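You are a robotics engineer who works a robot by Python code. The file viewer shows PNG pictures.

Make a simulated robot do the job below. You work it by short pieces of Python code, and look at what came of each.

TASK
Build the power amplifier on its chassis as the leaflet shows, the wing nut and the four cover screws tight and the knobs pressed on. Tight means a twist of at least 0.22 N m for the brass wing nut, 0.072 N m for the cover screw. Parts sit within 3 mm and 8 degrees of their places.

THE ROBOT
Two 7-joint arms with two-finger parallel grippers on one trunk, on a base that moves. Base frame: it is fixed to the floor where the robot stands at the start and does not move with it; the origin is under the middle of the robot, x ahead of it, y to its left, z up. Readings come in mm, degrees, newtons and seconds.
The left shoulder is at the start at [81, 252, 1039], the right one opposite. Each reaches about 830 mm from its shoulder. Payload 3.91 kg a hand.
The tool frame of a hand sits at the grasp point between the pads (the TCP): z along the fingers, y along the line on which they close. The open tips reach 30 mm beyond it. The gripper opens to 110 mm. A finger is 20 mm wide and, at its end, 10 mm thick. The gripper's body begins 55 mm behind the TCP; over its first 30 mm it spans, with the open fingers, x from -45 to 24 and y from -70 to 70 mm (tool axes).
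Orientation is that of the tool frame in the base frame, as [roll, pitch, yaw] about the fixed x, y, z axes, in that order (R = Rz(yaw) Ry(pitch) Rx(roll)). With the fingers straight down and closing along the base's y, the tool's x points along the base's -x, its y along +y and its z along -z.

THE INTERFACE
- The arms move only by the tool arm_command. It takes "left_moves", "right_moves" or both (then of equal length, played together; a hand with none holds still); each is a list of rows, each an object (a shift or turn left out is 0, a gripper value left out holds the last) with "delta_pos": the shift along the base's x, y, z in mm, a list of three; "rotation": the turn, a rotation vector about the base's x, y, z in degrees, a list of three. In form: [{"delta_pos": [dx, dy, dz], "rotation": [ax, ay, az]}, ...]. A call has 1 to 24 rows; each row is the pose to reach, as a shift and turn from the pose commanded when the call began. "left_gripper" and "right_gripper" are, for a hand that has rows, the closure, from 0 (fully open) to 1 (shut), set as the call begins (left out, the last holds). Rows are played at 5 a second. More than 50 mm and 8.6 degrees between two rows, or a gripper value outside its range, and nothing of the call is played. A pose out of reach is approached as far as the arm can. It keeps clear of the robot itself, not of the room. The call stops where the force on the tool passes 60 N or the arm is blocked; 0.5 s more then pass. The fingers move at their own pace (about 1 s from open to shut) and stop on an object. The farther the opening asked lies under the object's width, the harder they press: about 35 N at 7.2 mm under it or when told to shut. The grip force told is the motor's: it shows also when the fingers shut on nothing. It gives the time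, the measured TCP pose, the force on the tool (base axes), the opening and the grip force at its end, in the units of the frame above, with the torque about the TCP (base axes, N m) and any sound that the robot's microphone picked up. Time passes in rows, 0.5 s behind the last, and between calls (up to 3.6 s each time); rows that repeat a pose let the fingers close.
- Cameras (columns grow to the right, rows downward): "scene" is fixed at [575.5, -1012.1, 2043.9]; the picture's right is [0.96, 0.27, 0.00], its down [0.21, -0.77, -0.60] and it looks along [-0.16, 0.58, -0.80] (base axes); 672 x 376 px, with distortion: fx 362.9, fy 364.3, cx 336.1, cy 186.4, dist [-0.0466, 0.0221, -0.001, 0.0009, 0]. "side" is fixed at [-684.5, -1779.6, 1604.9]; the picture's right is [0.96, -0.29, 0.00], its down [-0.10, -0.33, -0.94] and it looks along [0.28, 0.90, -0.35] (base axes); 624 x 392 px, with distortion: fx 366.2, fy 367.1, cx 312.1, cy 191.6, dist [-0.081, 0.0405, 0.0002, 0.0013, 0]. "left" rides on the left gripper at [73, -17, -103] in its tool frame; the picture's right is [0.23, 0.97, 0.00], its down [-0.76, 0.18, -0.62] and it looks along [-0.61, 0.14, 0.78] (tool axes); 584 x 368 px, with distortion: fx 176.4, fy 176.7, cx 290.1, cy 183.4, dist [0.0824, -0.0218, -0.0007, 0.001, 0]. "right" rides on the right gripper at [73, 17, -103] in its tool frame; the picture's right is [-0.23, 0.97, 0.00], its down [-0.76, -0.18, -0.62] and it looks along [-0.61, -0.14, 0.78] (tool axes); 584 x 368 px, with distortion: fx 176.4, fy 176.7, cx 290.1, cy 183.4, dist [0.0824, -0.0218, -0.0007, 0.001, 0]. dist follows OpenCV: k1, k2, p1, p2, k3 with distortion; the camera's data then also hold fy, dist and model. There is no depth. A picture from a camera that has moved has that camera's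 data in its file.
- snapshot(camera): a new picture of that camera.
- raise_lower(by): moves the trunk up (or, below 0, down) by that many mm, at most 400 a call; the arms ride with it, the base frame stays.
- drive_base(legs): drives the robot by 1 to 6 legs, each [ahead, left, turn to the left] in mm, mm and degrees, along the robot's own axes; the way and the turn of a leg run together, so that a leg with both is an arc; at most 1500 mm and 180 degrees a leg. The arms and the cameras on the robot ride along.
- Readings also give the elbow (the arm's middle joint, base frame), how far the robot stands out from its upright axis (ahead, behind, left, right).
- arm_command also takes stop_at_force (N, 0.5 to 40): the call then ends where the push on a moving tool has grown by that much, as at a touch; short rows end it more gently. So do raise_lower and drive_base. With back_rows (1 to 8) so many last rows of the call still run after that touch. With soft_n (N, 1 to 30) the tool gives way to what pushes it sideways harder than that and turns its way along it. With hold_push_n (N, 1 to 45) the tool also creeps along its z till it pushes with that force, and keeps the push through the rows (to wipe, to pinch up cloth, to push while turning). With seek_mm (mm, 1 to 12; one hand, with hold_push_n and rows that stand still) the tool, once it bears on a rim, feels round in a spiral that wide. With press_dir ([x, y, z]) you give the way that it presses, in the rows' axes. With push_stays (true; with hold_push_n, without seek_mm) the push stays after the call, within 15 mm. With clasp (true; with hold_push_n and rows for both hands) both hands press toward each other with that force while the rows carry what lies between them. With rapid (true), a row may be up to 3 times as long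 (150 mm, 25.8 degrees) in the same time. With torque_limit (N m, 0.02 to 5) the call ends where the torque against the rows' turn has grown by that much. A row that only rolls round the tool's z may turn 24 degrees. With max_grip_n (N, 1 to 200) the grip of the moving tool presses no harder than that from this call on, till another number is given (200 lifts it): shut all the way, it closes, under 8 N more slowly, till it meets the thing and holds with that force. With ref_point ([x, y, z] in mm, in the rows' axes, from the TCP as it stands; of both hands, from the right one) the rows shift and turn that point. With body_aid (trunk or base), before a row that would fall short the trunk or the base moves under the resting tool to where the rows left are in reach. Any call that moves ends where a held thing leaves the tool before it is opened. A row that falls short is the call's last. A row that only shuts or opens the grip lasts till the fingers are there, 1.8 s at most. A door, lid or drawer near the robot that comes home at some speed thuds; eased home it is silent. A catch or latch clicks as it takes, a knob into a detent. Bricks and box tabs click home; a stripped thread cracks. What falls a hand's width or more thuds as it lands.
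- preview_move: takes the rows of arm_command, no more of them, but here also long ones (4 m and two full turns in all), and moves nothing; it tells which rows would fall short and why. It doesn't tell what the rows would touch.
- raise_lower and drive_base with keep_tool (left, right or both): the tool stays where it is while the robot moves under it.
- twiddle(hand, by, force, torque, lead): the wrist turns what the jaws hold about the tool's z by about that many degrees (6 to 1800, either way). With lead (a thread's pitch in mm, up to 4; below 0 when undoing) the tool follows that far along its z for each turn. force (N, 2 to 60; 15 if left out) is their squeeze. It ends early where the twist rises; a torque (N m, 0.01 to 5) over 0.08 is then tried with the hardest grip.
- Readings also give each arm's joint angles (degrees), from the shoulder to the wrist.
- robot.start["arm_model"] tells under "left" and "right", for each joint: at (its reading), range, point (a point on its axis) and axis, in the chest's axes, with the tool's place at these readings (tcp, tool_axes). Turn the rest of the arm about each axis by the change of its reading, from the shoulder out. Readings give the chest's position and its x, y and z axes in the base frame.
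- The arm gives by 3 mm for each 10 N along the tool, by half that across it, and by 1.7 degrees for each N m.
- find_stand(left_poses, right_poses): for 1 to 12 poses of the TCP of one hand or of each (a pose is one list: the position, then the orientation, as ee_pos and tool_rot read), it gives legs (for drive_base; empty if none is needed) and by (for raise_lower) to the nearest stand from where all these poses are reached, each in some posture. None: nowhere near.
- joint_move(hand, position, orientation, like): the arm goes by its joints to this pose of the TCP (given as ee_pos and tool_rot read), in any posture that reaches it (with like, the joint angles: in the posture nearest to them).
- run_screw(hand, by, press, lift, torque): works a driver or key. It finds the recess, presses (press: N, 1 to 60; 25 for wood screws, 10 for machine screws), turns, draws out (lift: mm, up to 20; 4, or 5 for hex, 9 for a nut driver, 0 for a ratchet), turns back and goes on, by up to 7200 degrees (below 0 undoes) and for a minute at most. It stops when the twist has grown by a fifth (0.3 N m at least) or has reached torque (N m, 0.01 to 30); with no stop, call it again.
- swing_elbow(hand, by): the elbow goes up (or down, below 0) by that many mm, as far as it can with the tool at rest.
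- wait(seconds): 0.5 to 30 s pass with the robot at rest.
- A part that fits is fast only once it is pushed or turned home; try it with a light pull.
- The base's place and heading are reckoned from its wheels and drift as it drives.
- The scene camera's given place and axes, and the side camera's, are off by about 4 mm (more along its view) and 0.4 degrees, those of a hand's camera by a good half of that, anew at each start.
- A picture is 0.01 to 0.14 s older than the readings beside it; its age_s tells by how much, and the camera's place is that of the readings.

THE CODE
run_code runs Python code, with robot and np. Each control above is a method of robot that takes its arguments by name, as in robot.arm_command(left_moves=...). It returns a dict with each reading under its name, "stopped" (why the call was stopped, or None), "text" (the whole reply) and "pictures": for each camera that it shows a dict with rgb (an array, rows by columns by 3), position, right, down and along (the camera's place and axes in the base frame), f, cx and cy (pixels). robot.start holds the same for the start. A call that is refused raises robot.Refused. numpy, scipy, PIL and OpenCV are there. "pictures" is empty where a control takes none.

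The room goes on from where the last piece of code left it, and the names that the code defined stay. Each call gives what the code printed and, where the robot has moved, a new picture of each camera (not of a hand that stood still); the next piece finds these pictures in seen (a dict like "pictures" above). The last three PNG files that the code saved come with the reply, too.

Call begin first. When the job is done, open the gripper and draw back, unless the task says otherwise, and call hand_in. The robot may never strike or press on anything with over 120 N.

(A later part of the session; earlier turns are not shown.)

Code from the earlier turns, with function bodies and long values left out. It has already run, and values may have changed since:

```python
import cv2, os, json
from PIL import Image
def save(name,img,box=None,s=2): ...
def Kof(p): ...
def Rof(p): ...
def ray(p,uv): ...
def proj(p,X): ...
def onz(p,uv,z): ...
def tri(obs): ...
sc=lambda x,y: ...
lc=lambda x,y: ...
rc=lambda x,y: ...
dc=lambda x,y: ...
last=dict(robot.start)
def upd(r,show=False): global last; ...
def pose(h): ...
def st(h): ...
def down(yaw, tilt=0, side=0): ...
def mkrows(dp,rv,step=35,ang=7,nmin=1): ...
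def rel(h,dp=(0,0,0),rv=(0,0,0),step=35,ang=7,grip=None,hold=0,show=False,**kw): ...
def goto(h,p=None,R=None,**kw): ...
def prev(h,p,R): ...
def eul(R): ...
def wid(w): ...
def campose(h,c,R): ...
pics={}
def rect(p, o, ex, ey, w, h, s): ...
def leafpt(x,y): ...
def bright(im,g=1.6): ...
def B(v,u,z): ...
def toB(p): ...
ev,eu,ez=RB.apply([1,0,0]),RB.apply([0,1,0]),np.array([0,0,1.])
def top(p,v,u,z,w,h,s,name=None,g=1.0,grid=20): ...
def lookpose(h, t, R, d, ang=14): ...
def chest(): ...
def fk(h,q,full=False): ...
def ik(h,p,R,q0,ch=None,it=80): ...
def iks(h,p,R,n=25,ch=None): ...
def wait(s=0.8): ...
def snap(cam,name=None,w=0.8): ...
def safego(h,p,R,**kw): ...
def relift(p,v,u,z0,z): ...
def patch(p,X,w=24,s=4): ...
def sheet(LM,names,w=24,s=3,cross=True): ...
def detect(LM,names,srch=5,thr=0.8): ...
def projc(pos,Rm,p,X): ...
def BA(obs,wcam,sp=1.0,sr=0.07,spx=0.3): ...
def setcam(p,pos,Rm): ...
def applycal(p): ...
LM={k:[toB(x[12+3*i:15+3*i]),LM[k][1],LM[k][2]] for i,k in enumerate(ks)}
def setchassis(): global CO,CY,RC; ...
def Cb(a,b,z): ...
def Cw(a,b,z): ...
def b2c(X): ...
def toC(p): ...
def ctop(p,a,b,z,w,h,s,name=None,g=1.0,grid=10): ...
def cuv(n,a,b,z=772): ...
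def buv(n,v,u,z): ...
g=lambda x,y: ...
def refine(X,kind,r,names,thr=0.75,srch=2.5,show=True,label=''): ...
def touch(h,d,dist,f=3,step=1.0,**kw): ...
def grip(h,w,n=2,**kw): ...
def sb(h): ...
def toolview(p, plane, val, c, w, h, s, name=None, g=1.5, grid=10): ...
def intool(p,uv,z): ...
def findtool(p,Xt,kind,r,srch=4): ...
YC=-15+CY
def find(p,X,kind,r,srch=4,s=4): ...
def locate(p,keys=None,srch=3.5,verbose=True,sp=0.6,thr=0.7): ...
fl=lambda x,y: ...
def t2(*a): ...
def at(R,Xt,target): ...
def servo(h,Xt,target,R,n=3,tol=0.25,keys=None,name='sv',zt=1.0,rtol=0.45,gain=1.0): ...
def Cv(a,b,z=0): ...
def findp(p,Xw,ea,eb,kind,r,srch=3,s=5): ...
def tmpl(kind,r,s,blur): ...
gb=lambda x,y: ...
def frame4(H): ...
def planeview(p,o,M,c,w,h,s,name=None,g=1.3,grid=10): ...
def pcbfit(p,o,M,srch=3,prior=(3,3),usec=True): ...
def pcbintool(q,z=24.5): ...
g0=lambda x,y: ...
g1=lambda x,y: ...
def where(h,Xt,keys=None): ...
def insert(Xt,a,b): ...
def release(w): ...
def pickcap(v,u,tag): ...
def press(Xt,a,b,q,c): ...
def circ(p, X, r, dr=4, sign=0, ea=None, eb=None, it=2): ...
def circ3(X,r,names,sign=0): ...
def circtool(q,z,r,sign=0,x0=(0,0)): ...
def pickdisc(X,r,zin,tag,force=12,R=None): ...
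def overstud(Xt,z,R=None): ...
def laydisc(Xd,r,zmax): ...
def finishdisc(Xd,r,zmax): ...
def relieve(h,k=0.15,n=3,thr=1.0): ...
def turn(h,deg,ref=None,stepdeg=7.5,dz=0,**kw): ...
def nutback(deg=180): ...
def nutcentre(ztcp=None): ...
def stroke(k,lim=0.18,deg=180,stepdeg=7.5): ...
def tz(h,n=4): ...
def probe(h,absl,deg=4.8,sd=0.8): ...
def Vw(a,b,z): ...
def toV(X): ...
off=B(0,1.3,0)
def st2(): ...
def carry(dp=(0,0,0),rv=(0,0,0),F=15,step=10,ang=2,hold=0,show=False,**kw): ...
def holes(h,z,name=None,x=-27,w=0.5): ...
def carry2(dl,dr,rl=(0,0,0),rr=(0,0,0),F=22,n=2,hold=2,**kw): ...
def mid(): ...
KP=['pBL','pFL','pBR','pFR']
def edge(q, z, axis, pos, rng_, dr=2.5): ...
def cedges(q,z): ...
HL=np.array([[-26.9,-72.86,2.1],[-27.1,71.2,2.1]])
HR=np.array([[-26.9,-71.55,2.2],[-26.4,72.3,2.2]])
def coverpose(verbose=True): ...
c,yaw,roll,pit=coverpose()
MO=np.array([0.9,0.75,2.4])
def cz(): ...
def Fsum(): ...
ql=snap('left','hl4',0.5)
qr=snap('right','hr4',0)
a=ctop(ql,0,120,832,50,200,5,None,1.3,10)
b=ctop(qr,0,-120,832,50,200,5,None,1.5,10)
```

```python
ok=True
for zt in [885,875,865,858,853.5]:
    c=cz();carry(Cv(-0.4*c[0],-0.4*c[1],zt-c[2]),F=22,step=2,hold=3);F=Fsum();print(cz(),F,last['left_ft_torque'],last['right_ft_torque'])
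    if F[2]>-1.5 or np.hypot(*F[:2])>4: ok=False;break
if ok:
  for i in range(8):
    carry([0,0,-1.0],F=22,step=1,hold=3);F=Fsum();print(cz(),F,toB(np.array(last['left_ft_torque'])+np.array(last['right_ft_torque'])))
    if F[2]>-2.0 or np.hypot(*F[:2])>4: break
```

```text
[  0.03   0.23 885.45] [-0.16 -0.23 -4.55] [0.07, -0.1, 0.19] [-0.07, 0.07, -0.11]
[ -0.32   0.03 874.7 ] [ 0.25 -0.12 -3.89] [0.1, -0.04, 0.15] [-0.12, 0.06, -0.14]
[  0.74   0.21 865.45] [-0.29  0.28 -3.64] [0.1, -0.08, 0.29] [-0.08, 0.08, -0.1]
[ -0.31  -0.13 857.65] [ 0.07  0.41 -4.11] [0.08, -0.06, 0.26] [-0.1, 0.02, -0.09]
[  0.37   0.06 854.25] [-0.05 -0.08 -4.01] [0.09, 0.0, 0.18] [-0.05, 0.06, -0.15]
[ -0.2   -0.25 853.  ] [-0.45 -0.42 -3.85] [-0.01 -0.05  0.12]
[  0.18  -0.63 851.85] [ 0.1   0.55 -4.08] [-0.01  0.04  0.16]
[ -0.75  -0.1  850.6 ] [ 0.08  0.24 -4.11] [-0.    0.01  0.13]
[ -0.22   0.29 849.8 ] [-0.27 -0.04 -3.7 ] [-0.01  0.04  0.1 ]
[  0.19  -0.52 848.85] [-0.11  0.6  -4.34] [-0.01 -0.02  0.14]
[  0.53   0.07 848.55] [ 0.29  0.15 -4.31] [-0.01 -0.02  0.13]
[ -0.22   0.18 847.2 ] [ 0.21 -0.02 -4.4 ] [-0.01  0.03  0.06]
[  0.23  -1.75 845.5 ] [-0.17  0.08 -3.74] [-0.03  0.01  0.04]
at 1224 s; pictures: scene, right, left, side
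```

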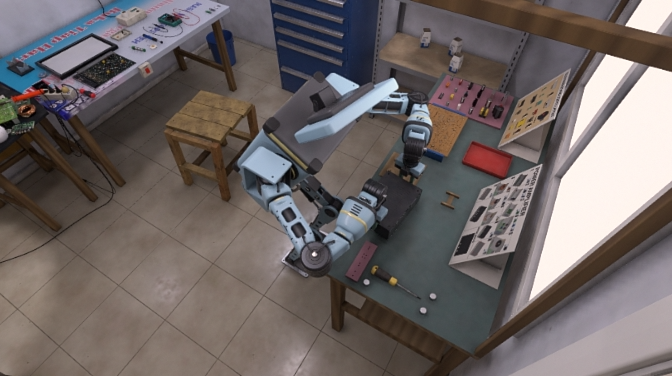

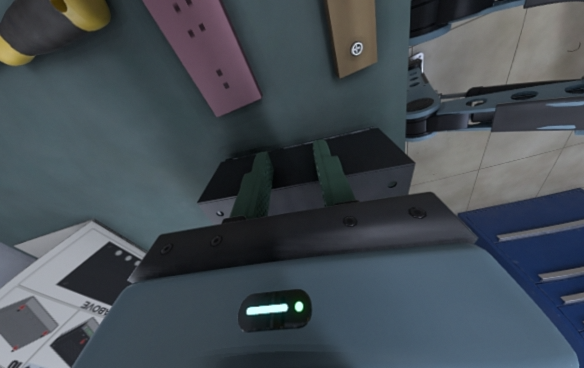

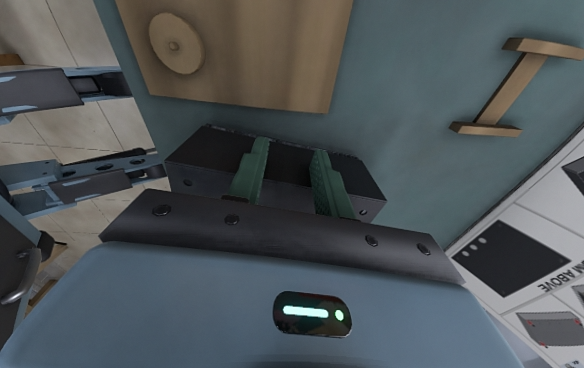

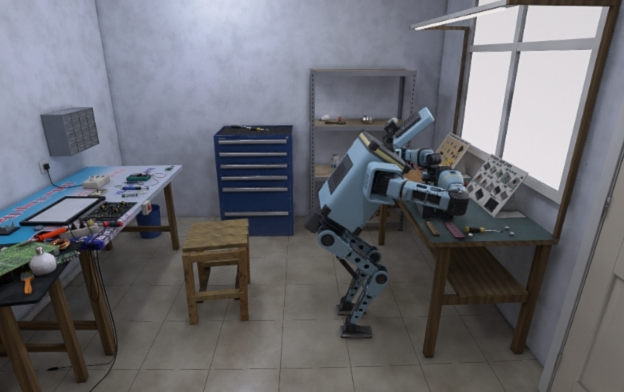

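```python
for i in range(16):
    c=cz();carry(Cv(0,0.15 if c[1]<-0.5 else 0,-1.0),F=22,step=1,hold=3);F=Fsum();print(cz(),F,last['left_mean force'][2],last['right_mean force'][2],toB(np.array(last['left_ft_torque'])+np.array(last['right_ft_torque'])))
    if F[2]>1.0 or np.hypot(*F[:2])>4: break
```

```text
[ -1.02  -0.38 844.45] [-0.11 -0.3  -4.16] -2.0 -2.16 [-0.05 -0.01  0.02]
[ -0.38  -0.6  844.25] [-0.23 -0.47 -3.96] -1.93 -2.03 [ 0.03 -0.01 -0.02]
[  0.04   0.46 842.75] [-0.24  0.6  -4.24] -1.94 -2.3 [-0.02  0.05  0.15]
[  1.02   0.71 841.65] [ 0.21 -0.33 -4.3 ] -2.22 -2.08 [-0.02  0.04 -0.02]
[  0.24   0.11 841.25] [-0.22 -0.32 -4.03] -2.08 -1.95 [-0.01  0.02  0.14]
[  0.57  -0.02 838.9 ] [-0.11  0.21 -4.25] -2.14 -2.11 [-0.01  0.01  0.13]
[ -0.64   0.27 838.1 ] [-0.2  -0.17 -3.85] -2.0 -1.85 [ 0.01 -0.04  0.24]
[ -0.53   0.38 838.05] [ 0.24  0.05 -4.99] -2.48 -2.51 [-0.01  0.01  0.15]
[  0.28   0.29 837.45] [ 0.08  0.09 -4.02] -1.98 -2.04 [-0.04  0.04  0.22]
[  0.01  -0.1  835.85] [-0.5  -0.05 -4.11] -2.02 -2.09 [0.   0.03 0.14]
[ -0.26   0.   835.1 ] [-0.31 -0.09 -3.05] -1.65 -1.4 [ 0.   -0.01  0.13]
[  0.17   0.02 834.95] [ 0.31  0.05 -1.  ] -0.65 -0.35 [-0.02  0.03  0.11]
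[  0.12  -0.11 834.95] [1.62 0.97 3.27] 1.4 1.87 [0.01 0.07 0.1 ]
at 1238 s; pictures: scene, right, left, side
```

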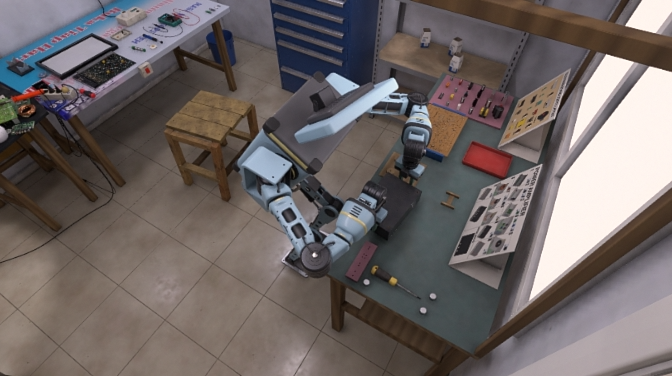

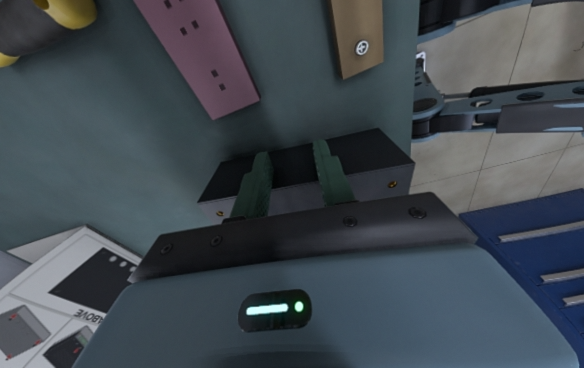

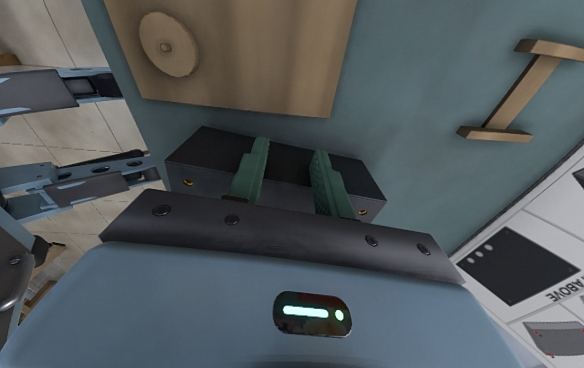

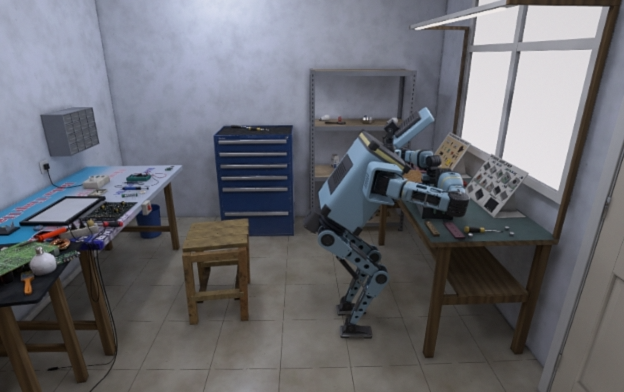

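```python
carry([0,0,-1.0],F=22,step=1,hold=3);print(cz(),Fsum())
carry([0,0,1.0],F=22,step=1,hold=3);print(cz(),Fsum())
carry(F=10,hold=5);st2()
carry(F=3,hold=5);st2()
eb=Cv(0,1,0)
L=[dict(delta_pos=(eb*k).tolist()) for k in (0.5,1,2,4,8,12)];Rr=[dict(delta_pos=(-eb*k).tolist()) for k in (0.5,1,2,4,8,12)]
upd(robot.arm_command(left_moves=L,right_moves=Rr));st2()
L=[dict(delta_pos=[0,0,k]) for k in (15,30,50)]
upd(robot.arm_command(left_moves=L,right_moves=L));st2()
goto('left',Cw(0,60,885));goto('right',Cw(0,-160,885))
ql=snap('left','cs_l0');locate(ql,['shL','shM','shR'])
goto('left',Cw(0,250,930));goto('right',Cw(0,-60,885))
qr=snap('right','cs_r0');locate(qr,['shL','shM','shR'])
ims=[ctop(q,a,b,835,24,24,16,None,1.6,4) for q,a,b in [(ql,72,108),(ql,-72,108),(qr,72,-108),(qr,-72,-108)]]
Image.fromarray(np.hstack(ims)).save('a.png')
```

```text
[  0.12  -0.11 834.95] [0.12 1.21 7.6 ]
[  0.07  -0.13 834.95] [ 0.11 -0.21  3.39]
mid B [576.41  21.93 837.25] sep 270.6 dz -0.7 FL [2.82 9.56 0.5 ] FR [-0.5  -9.35  0.3 ] sum [2.33 0.21 0.8 ] TL [ 0.02 -0.    0.21] TR [-0.13  0.02 -0.17]
mid B [576.58  22.08 836.8 ] sep 270.0 dz 0.2 FL [0.91 3.56 1.6 ] FR [-0.31 -1.53 -0.5 ] sum [0.6  2.02 1.1 ] TL [ 0.04 -0.03  0.1 ] TR [-0.08  0.03 -0.01]
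mid B [576.79  22.09 836.6 ] sep 294.9 dz 1.6 FL [0.84 0.33 0.9 ] FR [ 0.03 -0.1  -0.7 ] sum [0.87 0.23 0.2 ] TL [-0.03  0.02 -0.01] TR [-0.    0.01  0.03]
mid B [575.98  22.59 887.1 ] sep 291.6 dz -0.4 FL [-0.12  0.07 -0.4 ] FR [-0.59  0.26 -0.7 ] sum [-0.71  0.33 -1.1 ] TL [-0.02  0.01  0.  ] TR [-0.02  0.   -0.03]
located ['shL'] [-0.17 -0.06  0.12] res px 0.02
located ['shM', 'shR'] [-0.6  -2.08 -0.13] res px 0.13
at 1251 s; pictures: scene, right, left, side, a.png
```

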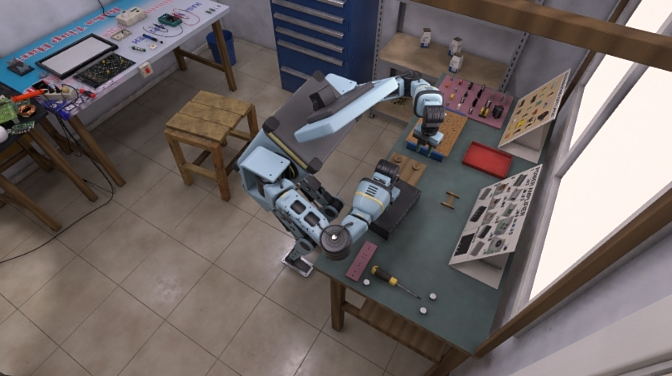

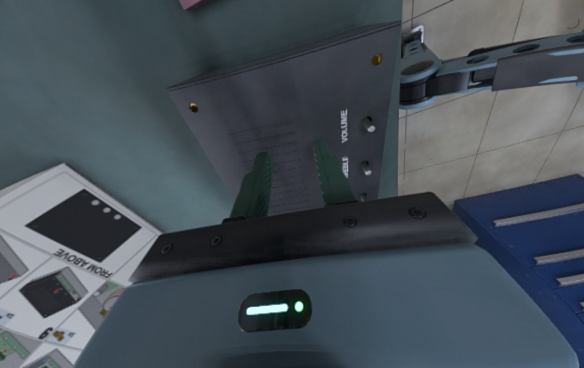

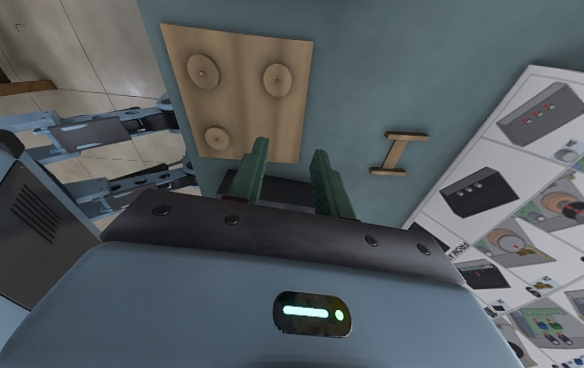

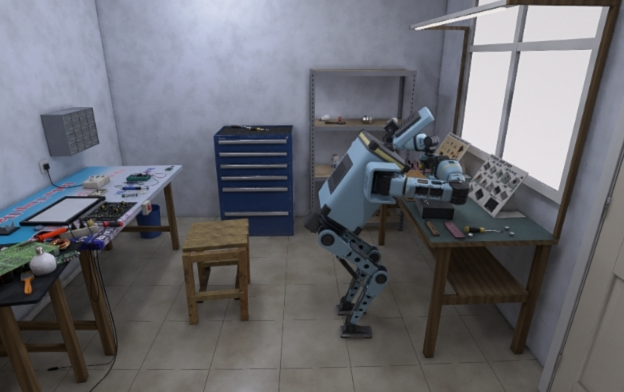

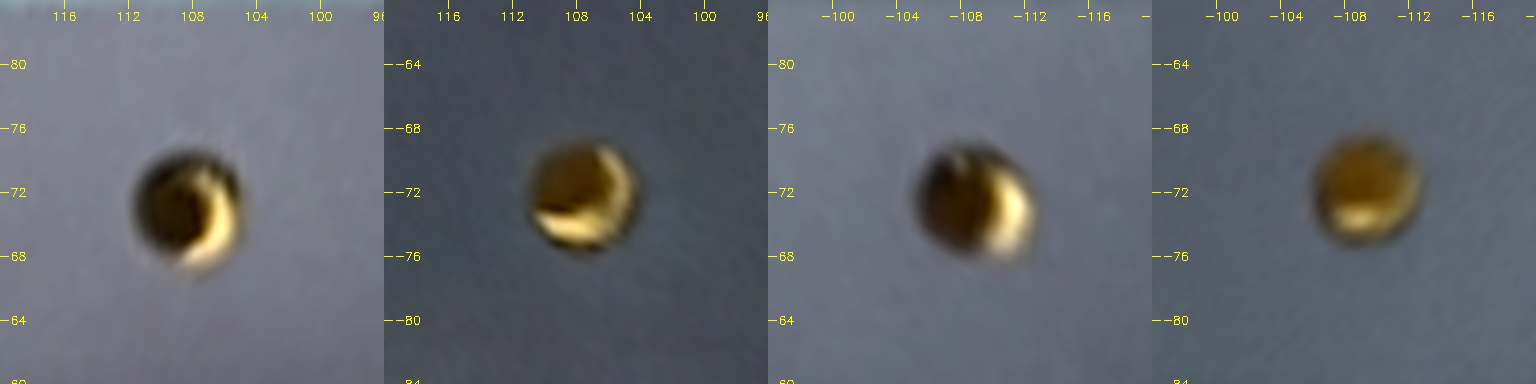

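```python
for k in ['h1','h2','h3','h4','h5']: LM.pop(k,None)
safego('left',B(650,380,1000),down(-15,10))
goto('right',B(560,-180,920),down(30))
upd(robot.drive_base(legs=[[-65,0,0]]));print(last['robot x, y, heading'])
SH=['shL','shM','shR']
for i,(t,R,d) in enumerate([(B(486,-200,785),down(-15),190),(B(486,-200,785),down(-15,-25),170),(B(486,-220,785),down(40),180)]):
    p=lookpose('right',t,R,d,ang=25);print(toB(p))
    if safego('right',p,R,grip=wid(70)):
        q=snap('right','sc%d'%i);locate(q,SH);st('right')
        save('abc'[i]+'.png',q['rgb'],(100,20,480,240),3)
```

```text
[68.7, -20.7, -15.2]
[ 478.7 -217.   854.2]
no landmarks
right pos [ 406.6 -333.1  854.2] rot [180.   -0.1 165.1] F [0.7 0.7 0.1] T [0.03, 0.02, -0.01] w 69.9 g 0.0 q [120  54 -83 129  91 -95  75]
[ 508.63 -217.    830.8 ]
no landmarks
right pos [ 434.3 -340.3  831.5] rot [-179.9  -24.9  165. ] F [1.6 1.1 0.4] T [-0.03, 0.0, 0.01] w 69.9 g 0.1 q [ 116   45  -84  105  107 -104   63]
[ 498.16 -232.27  845.14]
no landmarks
right pos [ 422.  -353.7  845.3] rot [-179.9    0.1 -140.2] F [-1.7  0.1  1.1] T [-0.02, -0.03, -0.01] w 69.9 g 0.2 q [116  56 -81 126  88 -95  15]
at 1265 s; pictures: scene, right, left, side, a.png, b.png, c.png
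```

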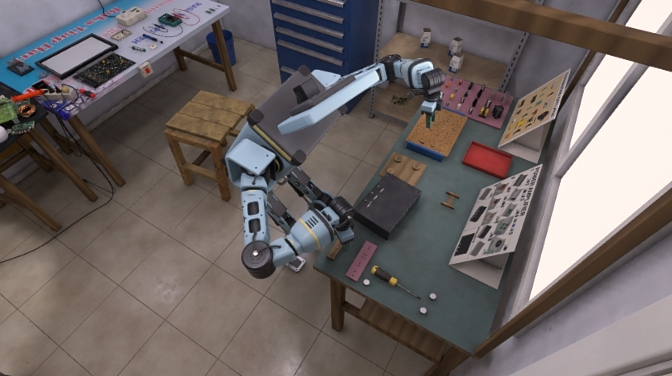

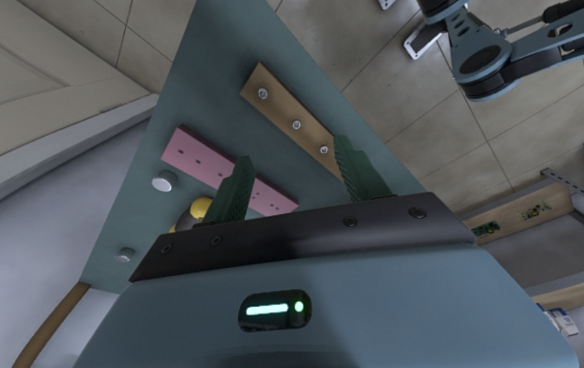

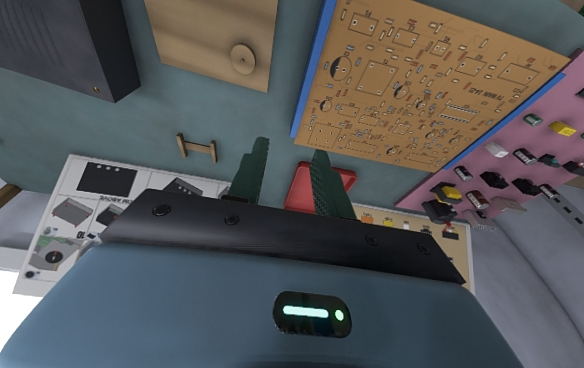

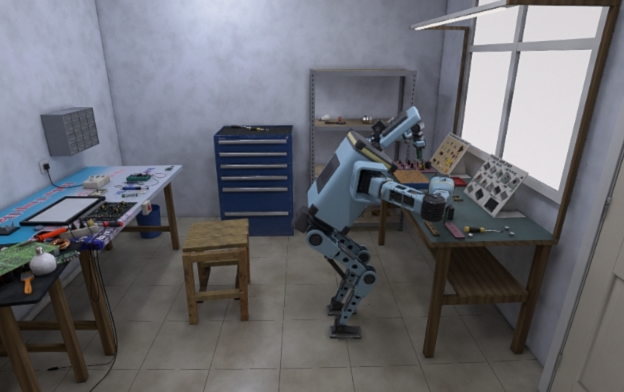

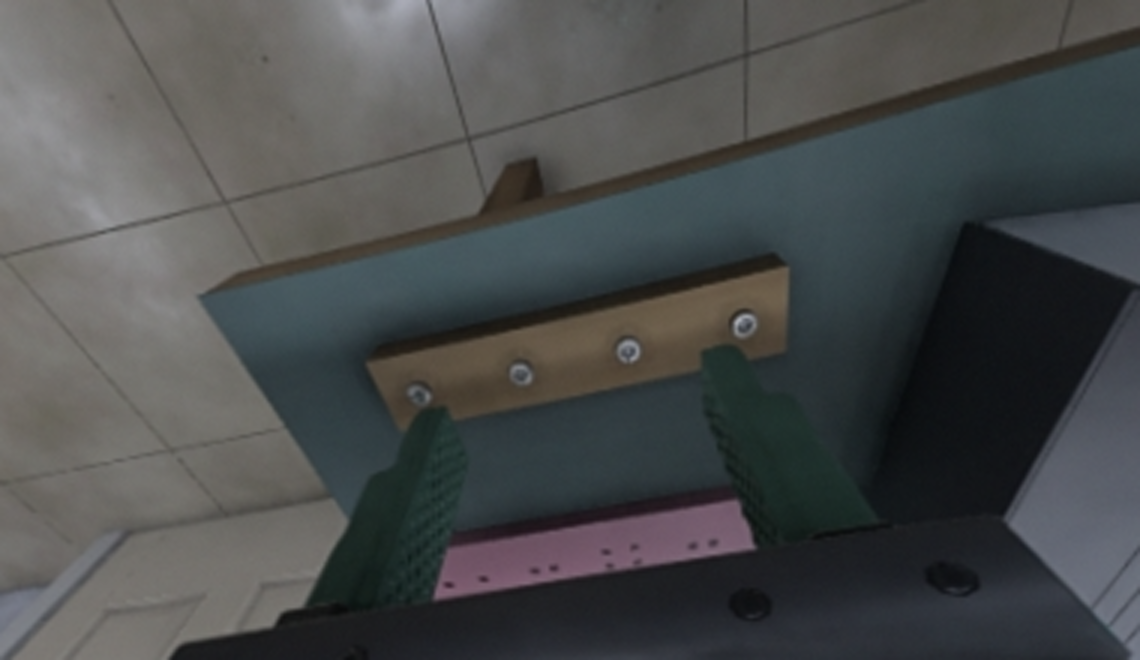

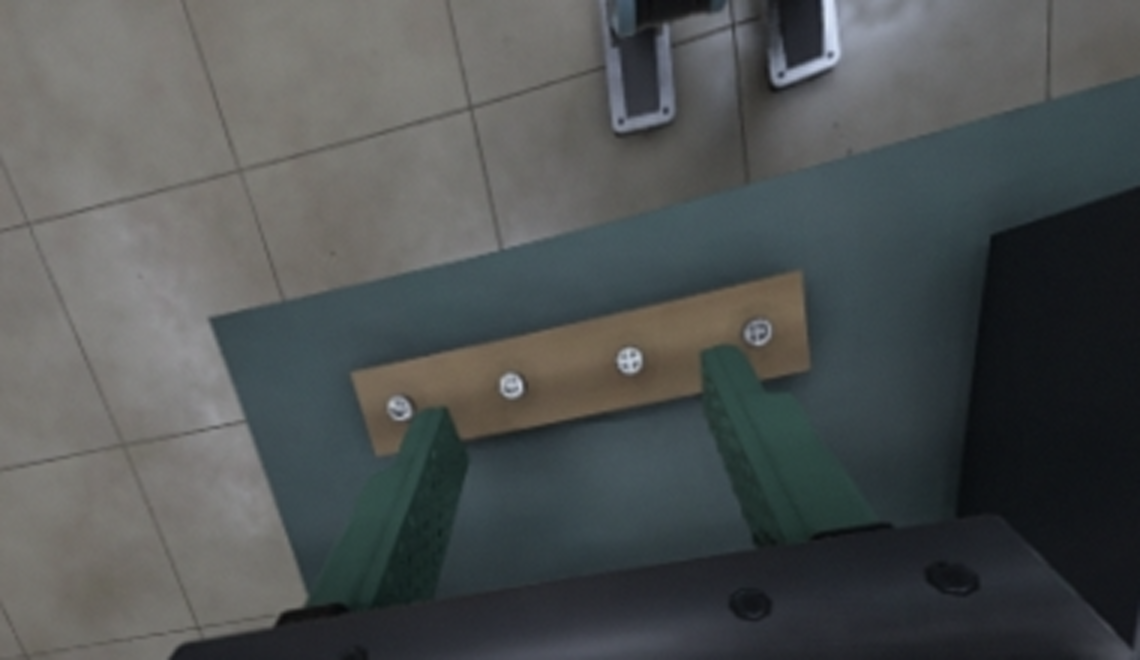

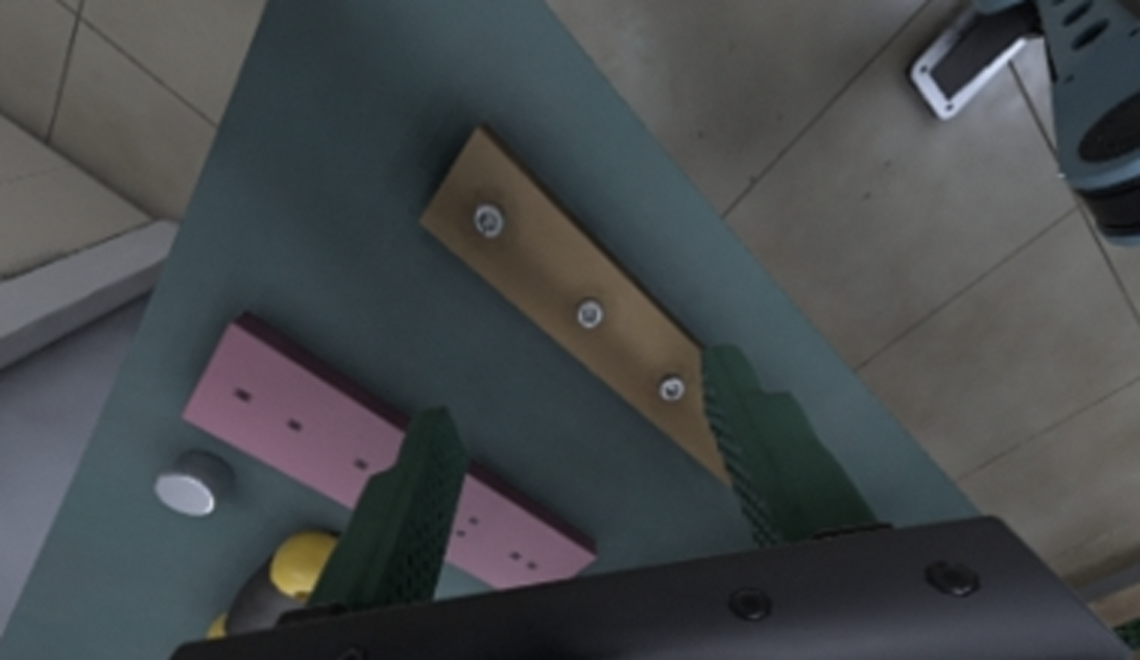

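```python
def px(x,y): return (100+(x+.5)/3-.5,20+(y+.5)/3-.5)
obs={'s4':[(419,395),(400,407),(488,219)],'s3':[(521,373),(511,386),(589,313)],'s2':[(628,350),(629,360),(672,388)],'s1':[(745,324),(758,332),None],
 'cFR':[(367,361),(352,372),(483,124)],'cFL':[(790,266),(802,271),None],'cBL':[(789,352),(809,369),None],'cBR':[(403,430),(376,456),(420,220)]}
P={}
for k,v in obs.items():
    X,e=tri([(pics['sc%d'%i],px(*u)) for i,u in enumerate(v) if u]);P[k]=toB(X);print(k,P[k],e.round(2))
R=down(-15,32);p=B(478,-216,815)
print(prev('right',p,R)[:300])
R2=down(165,35);p2=B(500,-216,815)
print(prev('right',p2,R2)[:300])
```

```text
s4 [ 484.82 -278.24  779.48] [0.51 0.55 0.52]
s3 [ 485.29 -238.43  778.88] [0.52 0.47 0.35]
s2 [ 485.19 -198.48  779.53] [0.33 0.32 0.33]
s1 [ 485.36 -158.25  779.37] [0.3 0.3]
cFR [ 469.35 -292.34  776.18] [0.49 0.57 0.51]
cFL [ 470.89 -143.32  776.4 ] [0.27 0.27]
cBL [ 499.86 -143.8   778.21] [0.85 0.85]
cBR [ 499.59 -292.81  776.2 ] [1.   0.79 0.25]
right hand would fall short: row 1 (row 1: joint 4 at its end (1 is at the shoulder); short by 10.0 mm and 15.0 degrees; the last pose is in reach with the trunk moved by 50.0 mm; with body_aid the robot looks for a place from which the rows are in reach)
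every row is in reach
at 1265 s; pictures: scene, side
```

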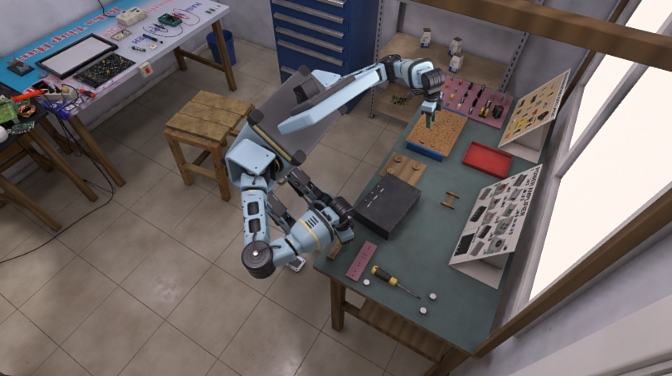

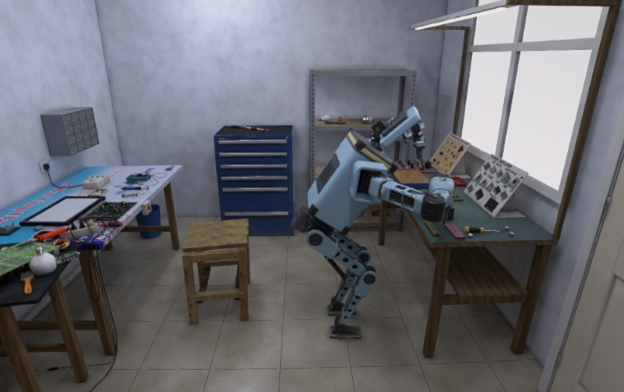

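```python
goto('right',B(500,-222,860),down(100))
goto('right',B(500,-222,860),down(165,20))
safego('right',B(520,-222,808),down(165,42),step=15,stop_at_force=8)
q=snap('right','sc3');st('right')
uv=proj(q,[B(*P[k]) for k in ['s1','s2','s3','s4']]);print(uv)
ims=[]
for k in ['s1','s2','s3','s4']:
    ims.append(bright(rect(q,B(*P[k])+[0,0,-2],eu,[0,0,-1],24,24,16),1.5))
Image.fromarray(np.hstack(ims)).save('a.png')
Image.fromarray(np.hstack([np.rot90(cv2.resize(pics[n]['rgb'][:200],None,fx=1.3,fy=1.3),2) for n in ['leaf1','leaf2']])).save('b.png')
Image.fromarray(np.hstack([np.rot90(cv2.resize(pics[n]['rgb'][:200],None,fx=1.3,fy=1.3),2) for n in ['leaf4','leaf6']])).save('c.png')
```

```text
right pos [ 445.8 -349.4  808.6] rot [-179.9   42.2  -15.2] F [ 0.8  0.1 -0.1] T [0.0, 0.01, 0.0] w 69.9 g 0.0 q [ 120   38  -97   88  120 -107 -128]
[[231.68 166.26]
 [270.   158.66]
 [310.25 149.49]
 [354.24 140.77]]
at 1273 s; pictures: scene, right, side, a.png, b.png, c.png
```

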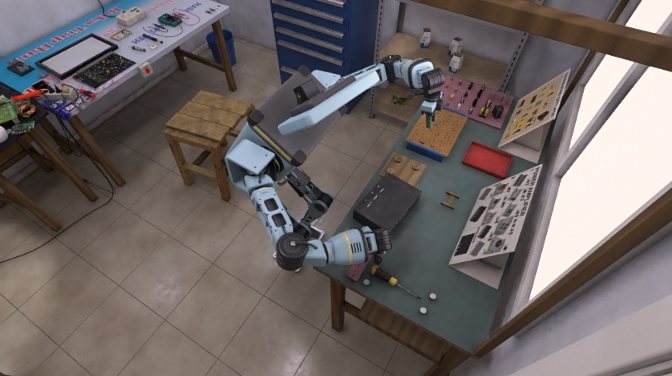

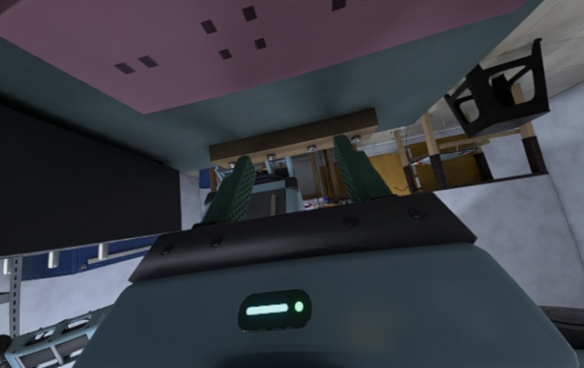

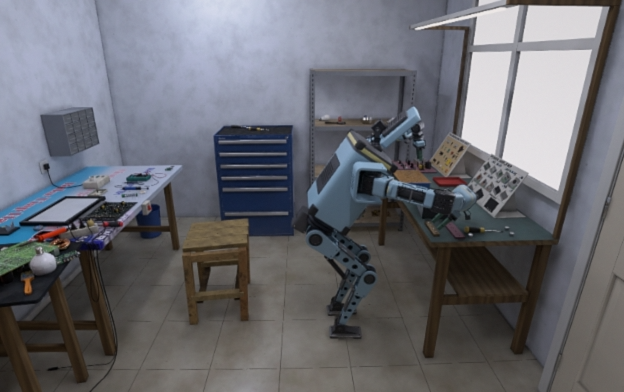

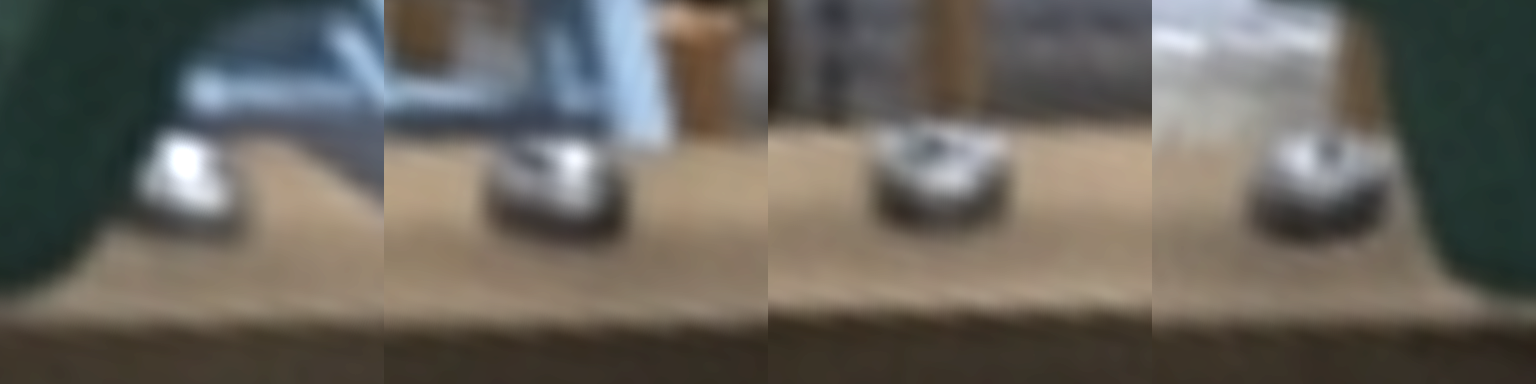

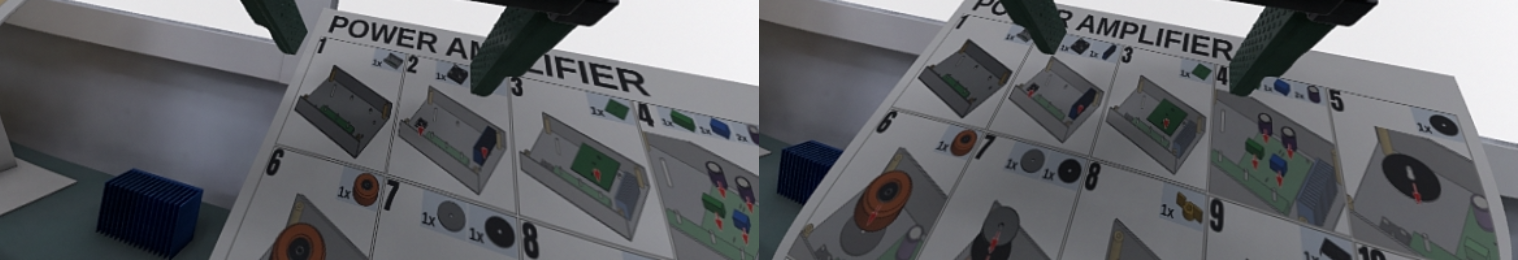

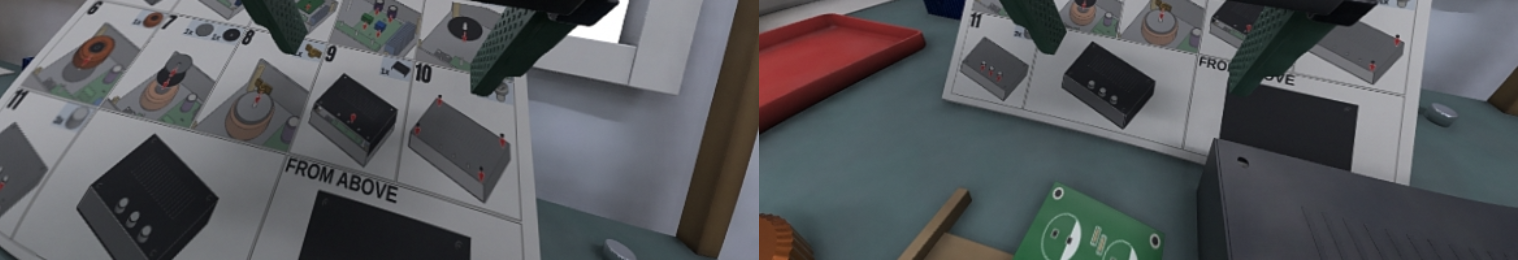

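```python
goto('right',B(510,-222,850),down(165,15))
goto('right',B(500,-222,860),down(90))
RS=down(15)
SP={k:np.array([485.2,P[k][1],779.3]) for k in ['s1','s2','s3','s4']}
goto('right',B(485.2,-158.3,850),RS,grip=wid(18))
goto('right',B(485.2,-158.3,815),RS,step=12)
def headtool(q,zw=778.2,r=4.0):
    z=(q['pt'][2]-zw);f=findtool(q,[0,0,z],'bright',r)
    c=circtool(q,z,r,0,(f[0][0],f[0][1]) if f else (0,0))
    return f,c
q=snap('right','sp0');print(headtool(q));st('right')
toolview(q,'z',q['pt'][2]-778.2,(0,0),50,40,16,'a.png',1.5,5)
```

```text
((array([-2.51, -1.09, 38.9 ]), 0.693676769733429), (array([-2.42, -1.18, 38.9 ]), np.float64(4.1), 85))
right pos [ 426.6 -278.1  817.2] rot [ 180.     0.1 -164.7] F [ 0.4 -1.1 -0.2] T [0.01, -0.02, -0.01] w 18.2 g 0.1 q [ 129   43 -100  126   89  -82   53]
at 1281 s; pictures: scene, right, side, a.png
```

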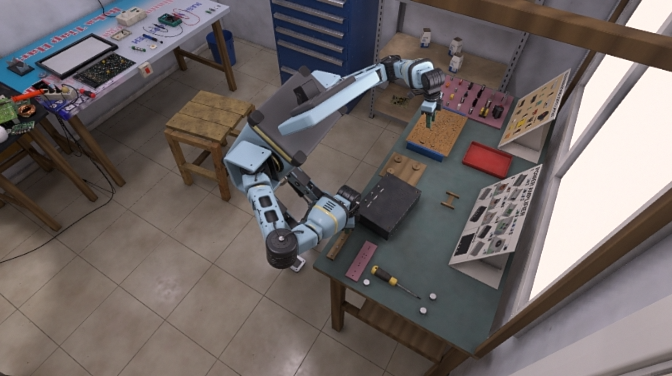

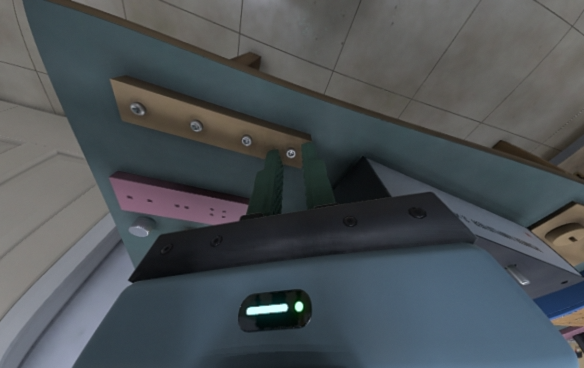

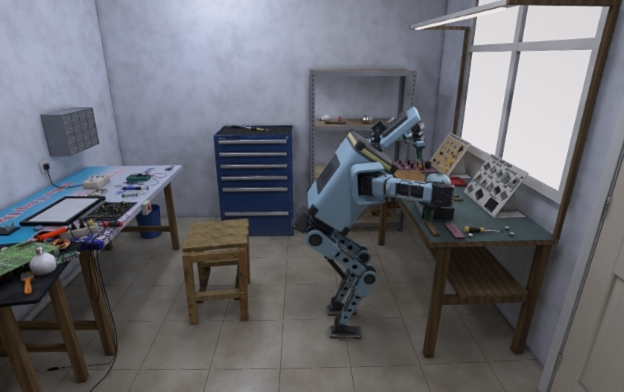

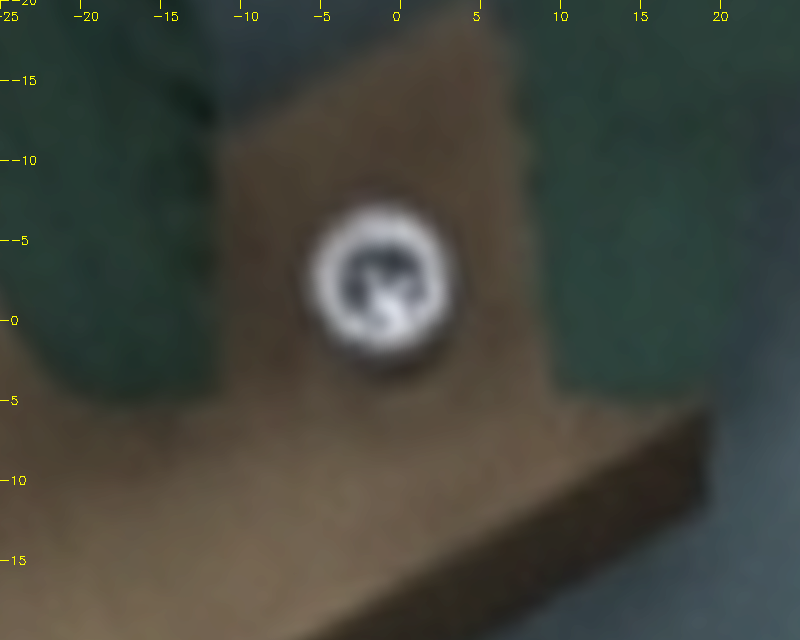

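```python
rel('right',RS.apply([-1.5,-0.9,0])+[0,0,-5],step=3)
r=touch('right',[0,0,-1],12,3.5,0.5);st('right')
wait(1.0);print(last['right_mean force'],last['right_ee_pos'])
q=snap('right','sp1');
def headt(q,z=27.6,r=4.0):
    f=findtool(q,[0,0,z],'bright',r)
    c=circtool(q,z,r,0,(f[0][0],f[0][1]) if f else (0,0))
    return f,c
print(headt(q))
toolview(q,'z',27.6,(0,0),50,40,16,'a.png',1.5,5)
```

```text
STOPPED: stopped in row 11 (right hand): the force on the tool changed by as much as was asked; the commanded pose now lies on the row's line, as far along as the tool got
right pos [ 428.4 -280.1  806.1] rot [ 180.     0.1 -164.7] F [-0.7  0.1  0.2] T [0.04, -0.01, 0.01] w 18.2 g 0.1 q [ 128   43 -101  125   88  -82   52]
[0.2, 0.07, 0.06] [428.3, -280.1, 805.9]
((array([-0.82,  0.01, 27.6 ]), 0.6200379729270935), (array([-0.45,  0.09, 27.6 ]), np.float64(4.08), 77))
at 1286 s; pictures: scene, right, side, a.png
```

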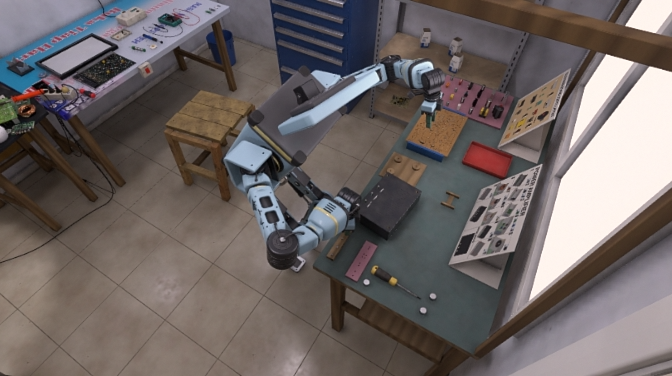

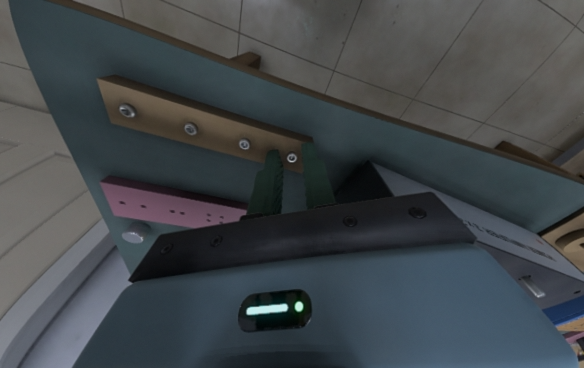

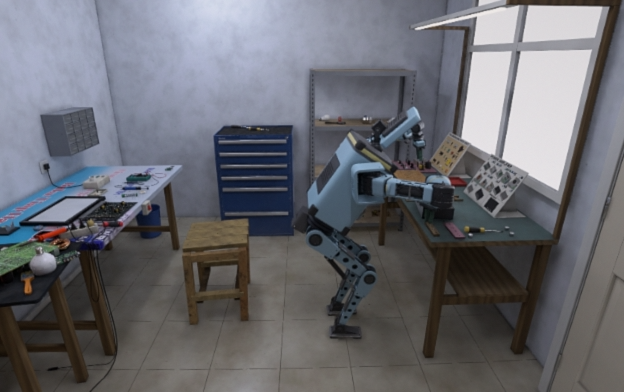

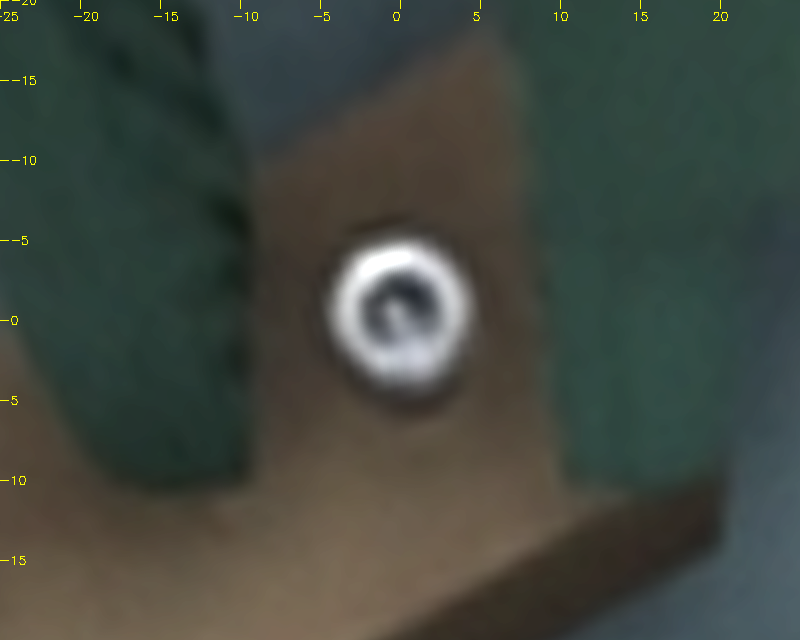

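```python
grip('right',0,5,max_grip_n=20);st('right');wait(0.8);print(last['right_mean force'],last['right_width'])
rel('right',[0,0,4],step=0.7);st('right')
rel('right',[0,0,22],step=2);st('right')
q=snap('right','sp2');print(headt(q))
a=toolview(q,'z',27.6,(0,0),40,40,16,None,1.5,5);b=toolview(q,'x',0,(0,35),40,40,16,None,1.5,5)
Image.fromarray(np.hstack([a,b])).save('a.png')
```

```text
right pos [ 428.3 -280.1  805.9] rot [ 180.     0.1 -164.7] F [-0.4 -0.1 -0.1] T [-0.03, 0.01, 0.01] w 8.0 g 21.6 q [ 128   43 -101  125   88  -82   52]
[0.21, 0.09, -0.3] 8.0
right pos [ 428.2 -280.3  809.7] rot [ 180.     0.1 -164.7] F [ 0.9 -0.1  0.2] T [0.0, 0.01, 0.02] w 8.0 g 21.9 q [ 128   43 -101  126   88  -82   52]
right pos [ 427.4 -278.5  832.7] rot [ 180.     0.1 -164.7] F [0.1 0.6 0. ] T [0.03, 0.0, 0.0] w 8.0 g 21.4 q [130  43 -99 126  91 -84  52]
((array([ 2.91,  0.18, 27.6 ]), 0.5836811065673828), (array([ 2.39, -0.93, 27.6 ]), np.float64(0.97), 108))
at 1294 s; pictures: scene, right, side, a.png
```

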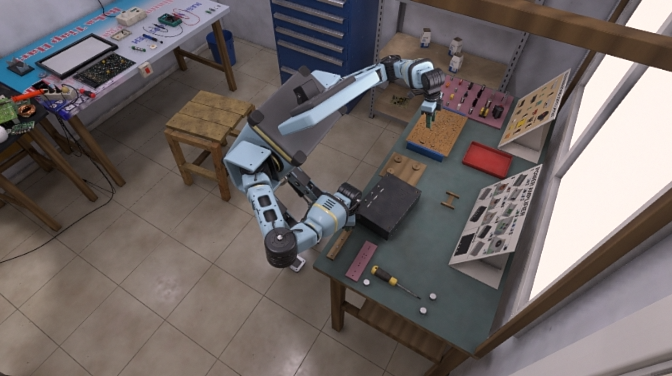

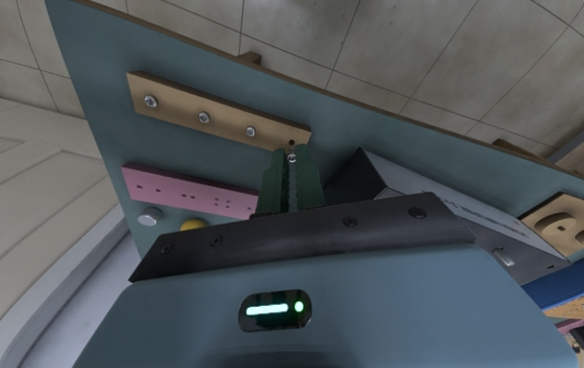

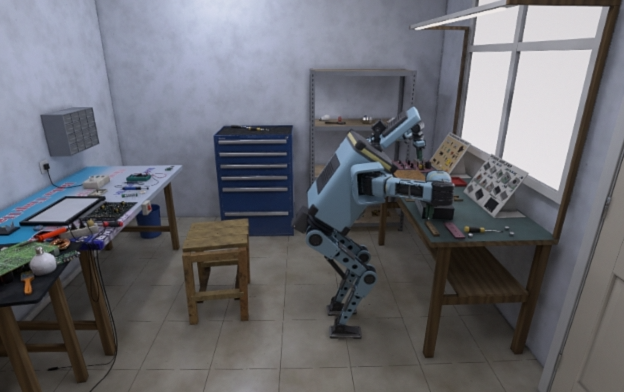

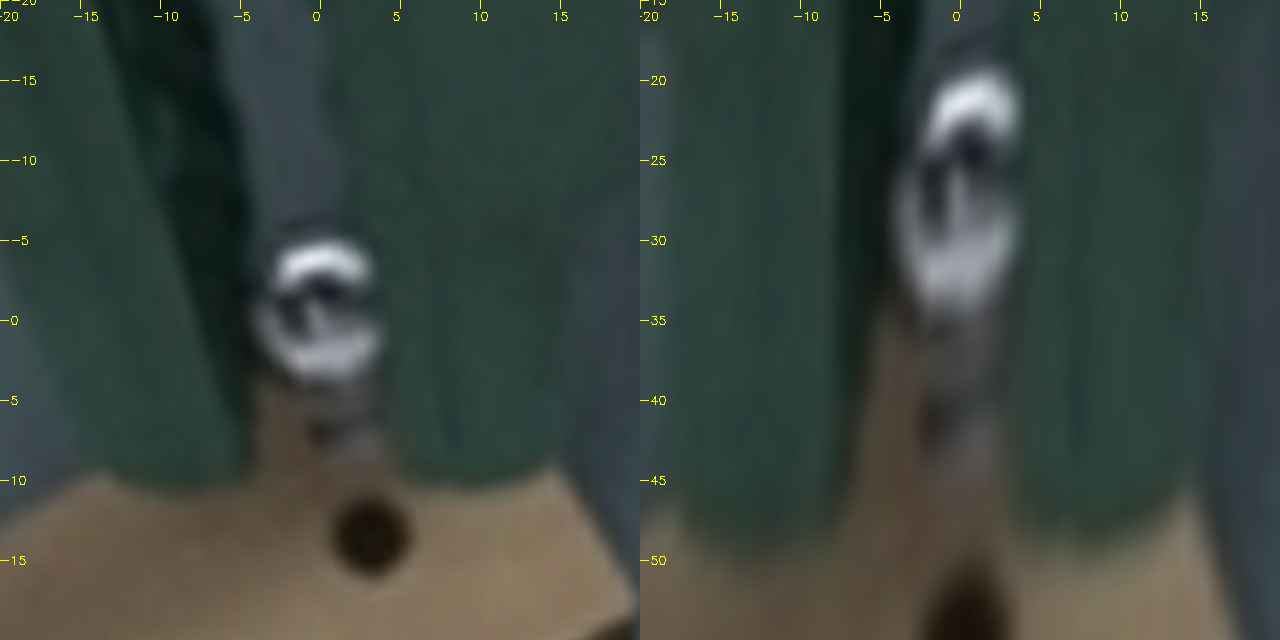

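```python
goto('right',B(485,-158,900),step=20)
RH=down(YC)
TIP=np.array([-0.5,0.05,41.6])
goto('right',at(RH,TIP,Cw(-72,-108,841))+off+[0,0,15],RH,step=20)
goto('right',at(RH,TIP,Cw(-72,-108,841))+off,RH,step=8)
q=snap('right','sp3');locate(q,SH);print('tip',toC(q['pt']+q['Rt'].apply(TIP)));st('right')
a=ctop(q,-72,-108,835,40,40,16,None,1.8,4);b=toolview(q,'z',27.6,(0,0),40,40,16,None,1.8,5)
Image.fromarray(np.hstack([a,b])).save('a.png')
```

```text
located ['shL', 'shM', 'shR'] [ 0.17 -0.89 -0.47] res px 0.17
tip [ -73.32 -109.88  840.98]
right pos [ 450.3 -198.9  883. ] rot [179.6   0.1 156.4] F [ 0.   0.3 -0.3] T [0.0, 0.02, 0.02] w 8.0 g 22.1 q [136  28 -96 118 100 -84  98]
at 1298 s; pictures: scene, right, side, a.png
```

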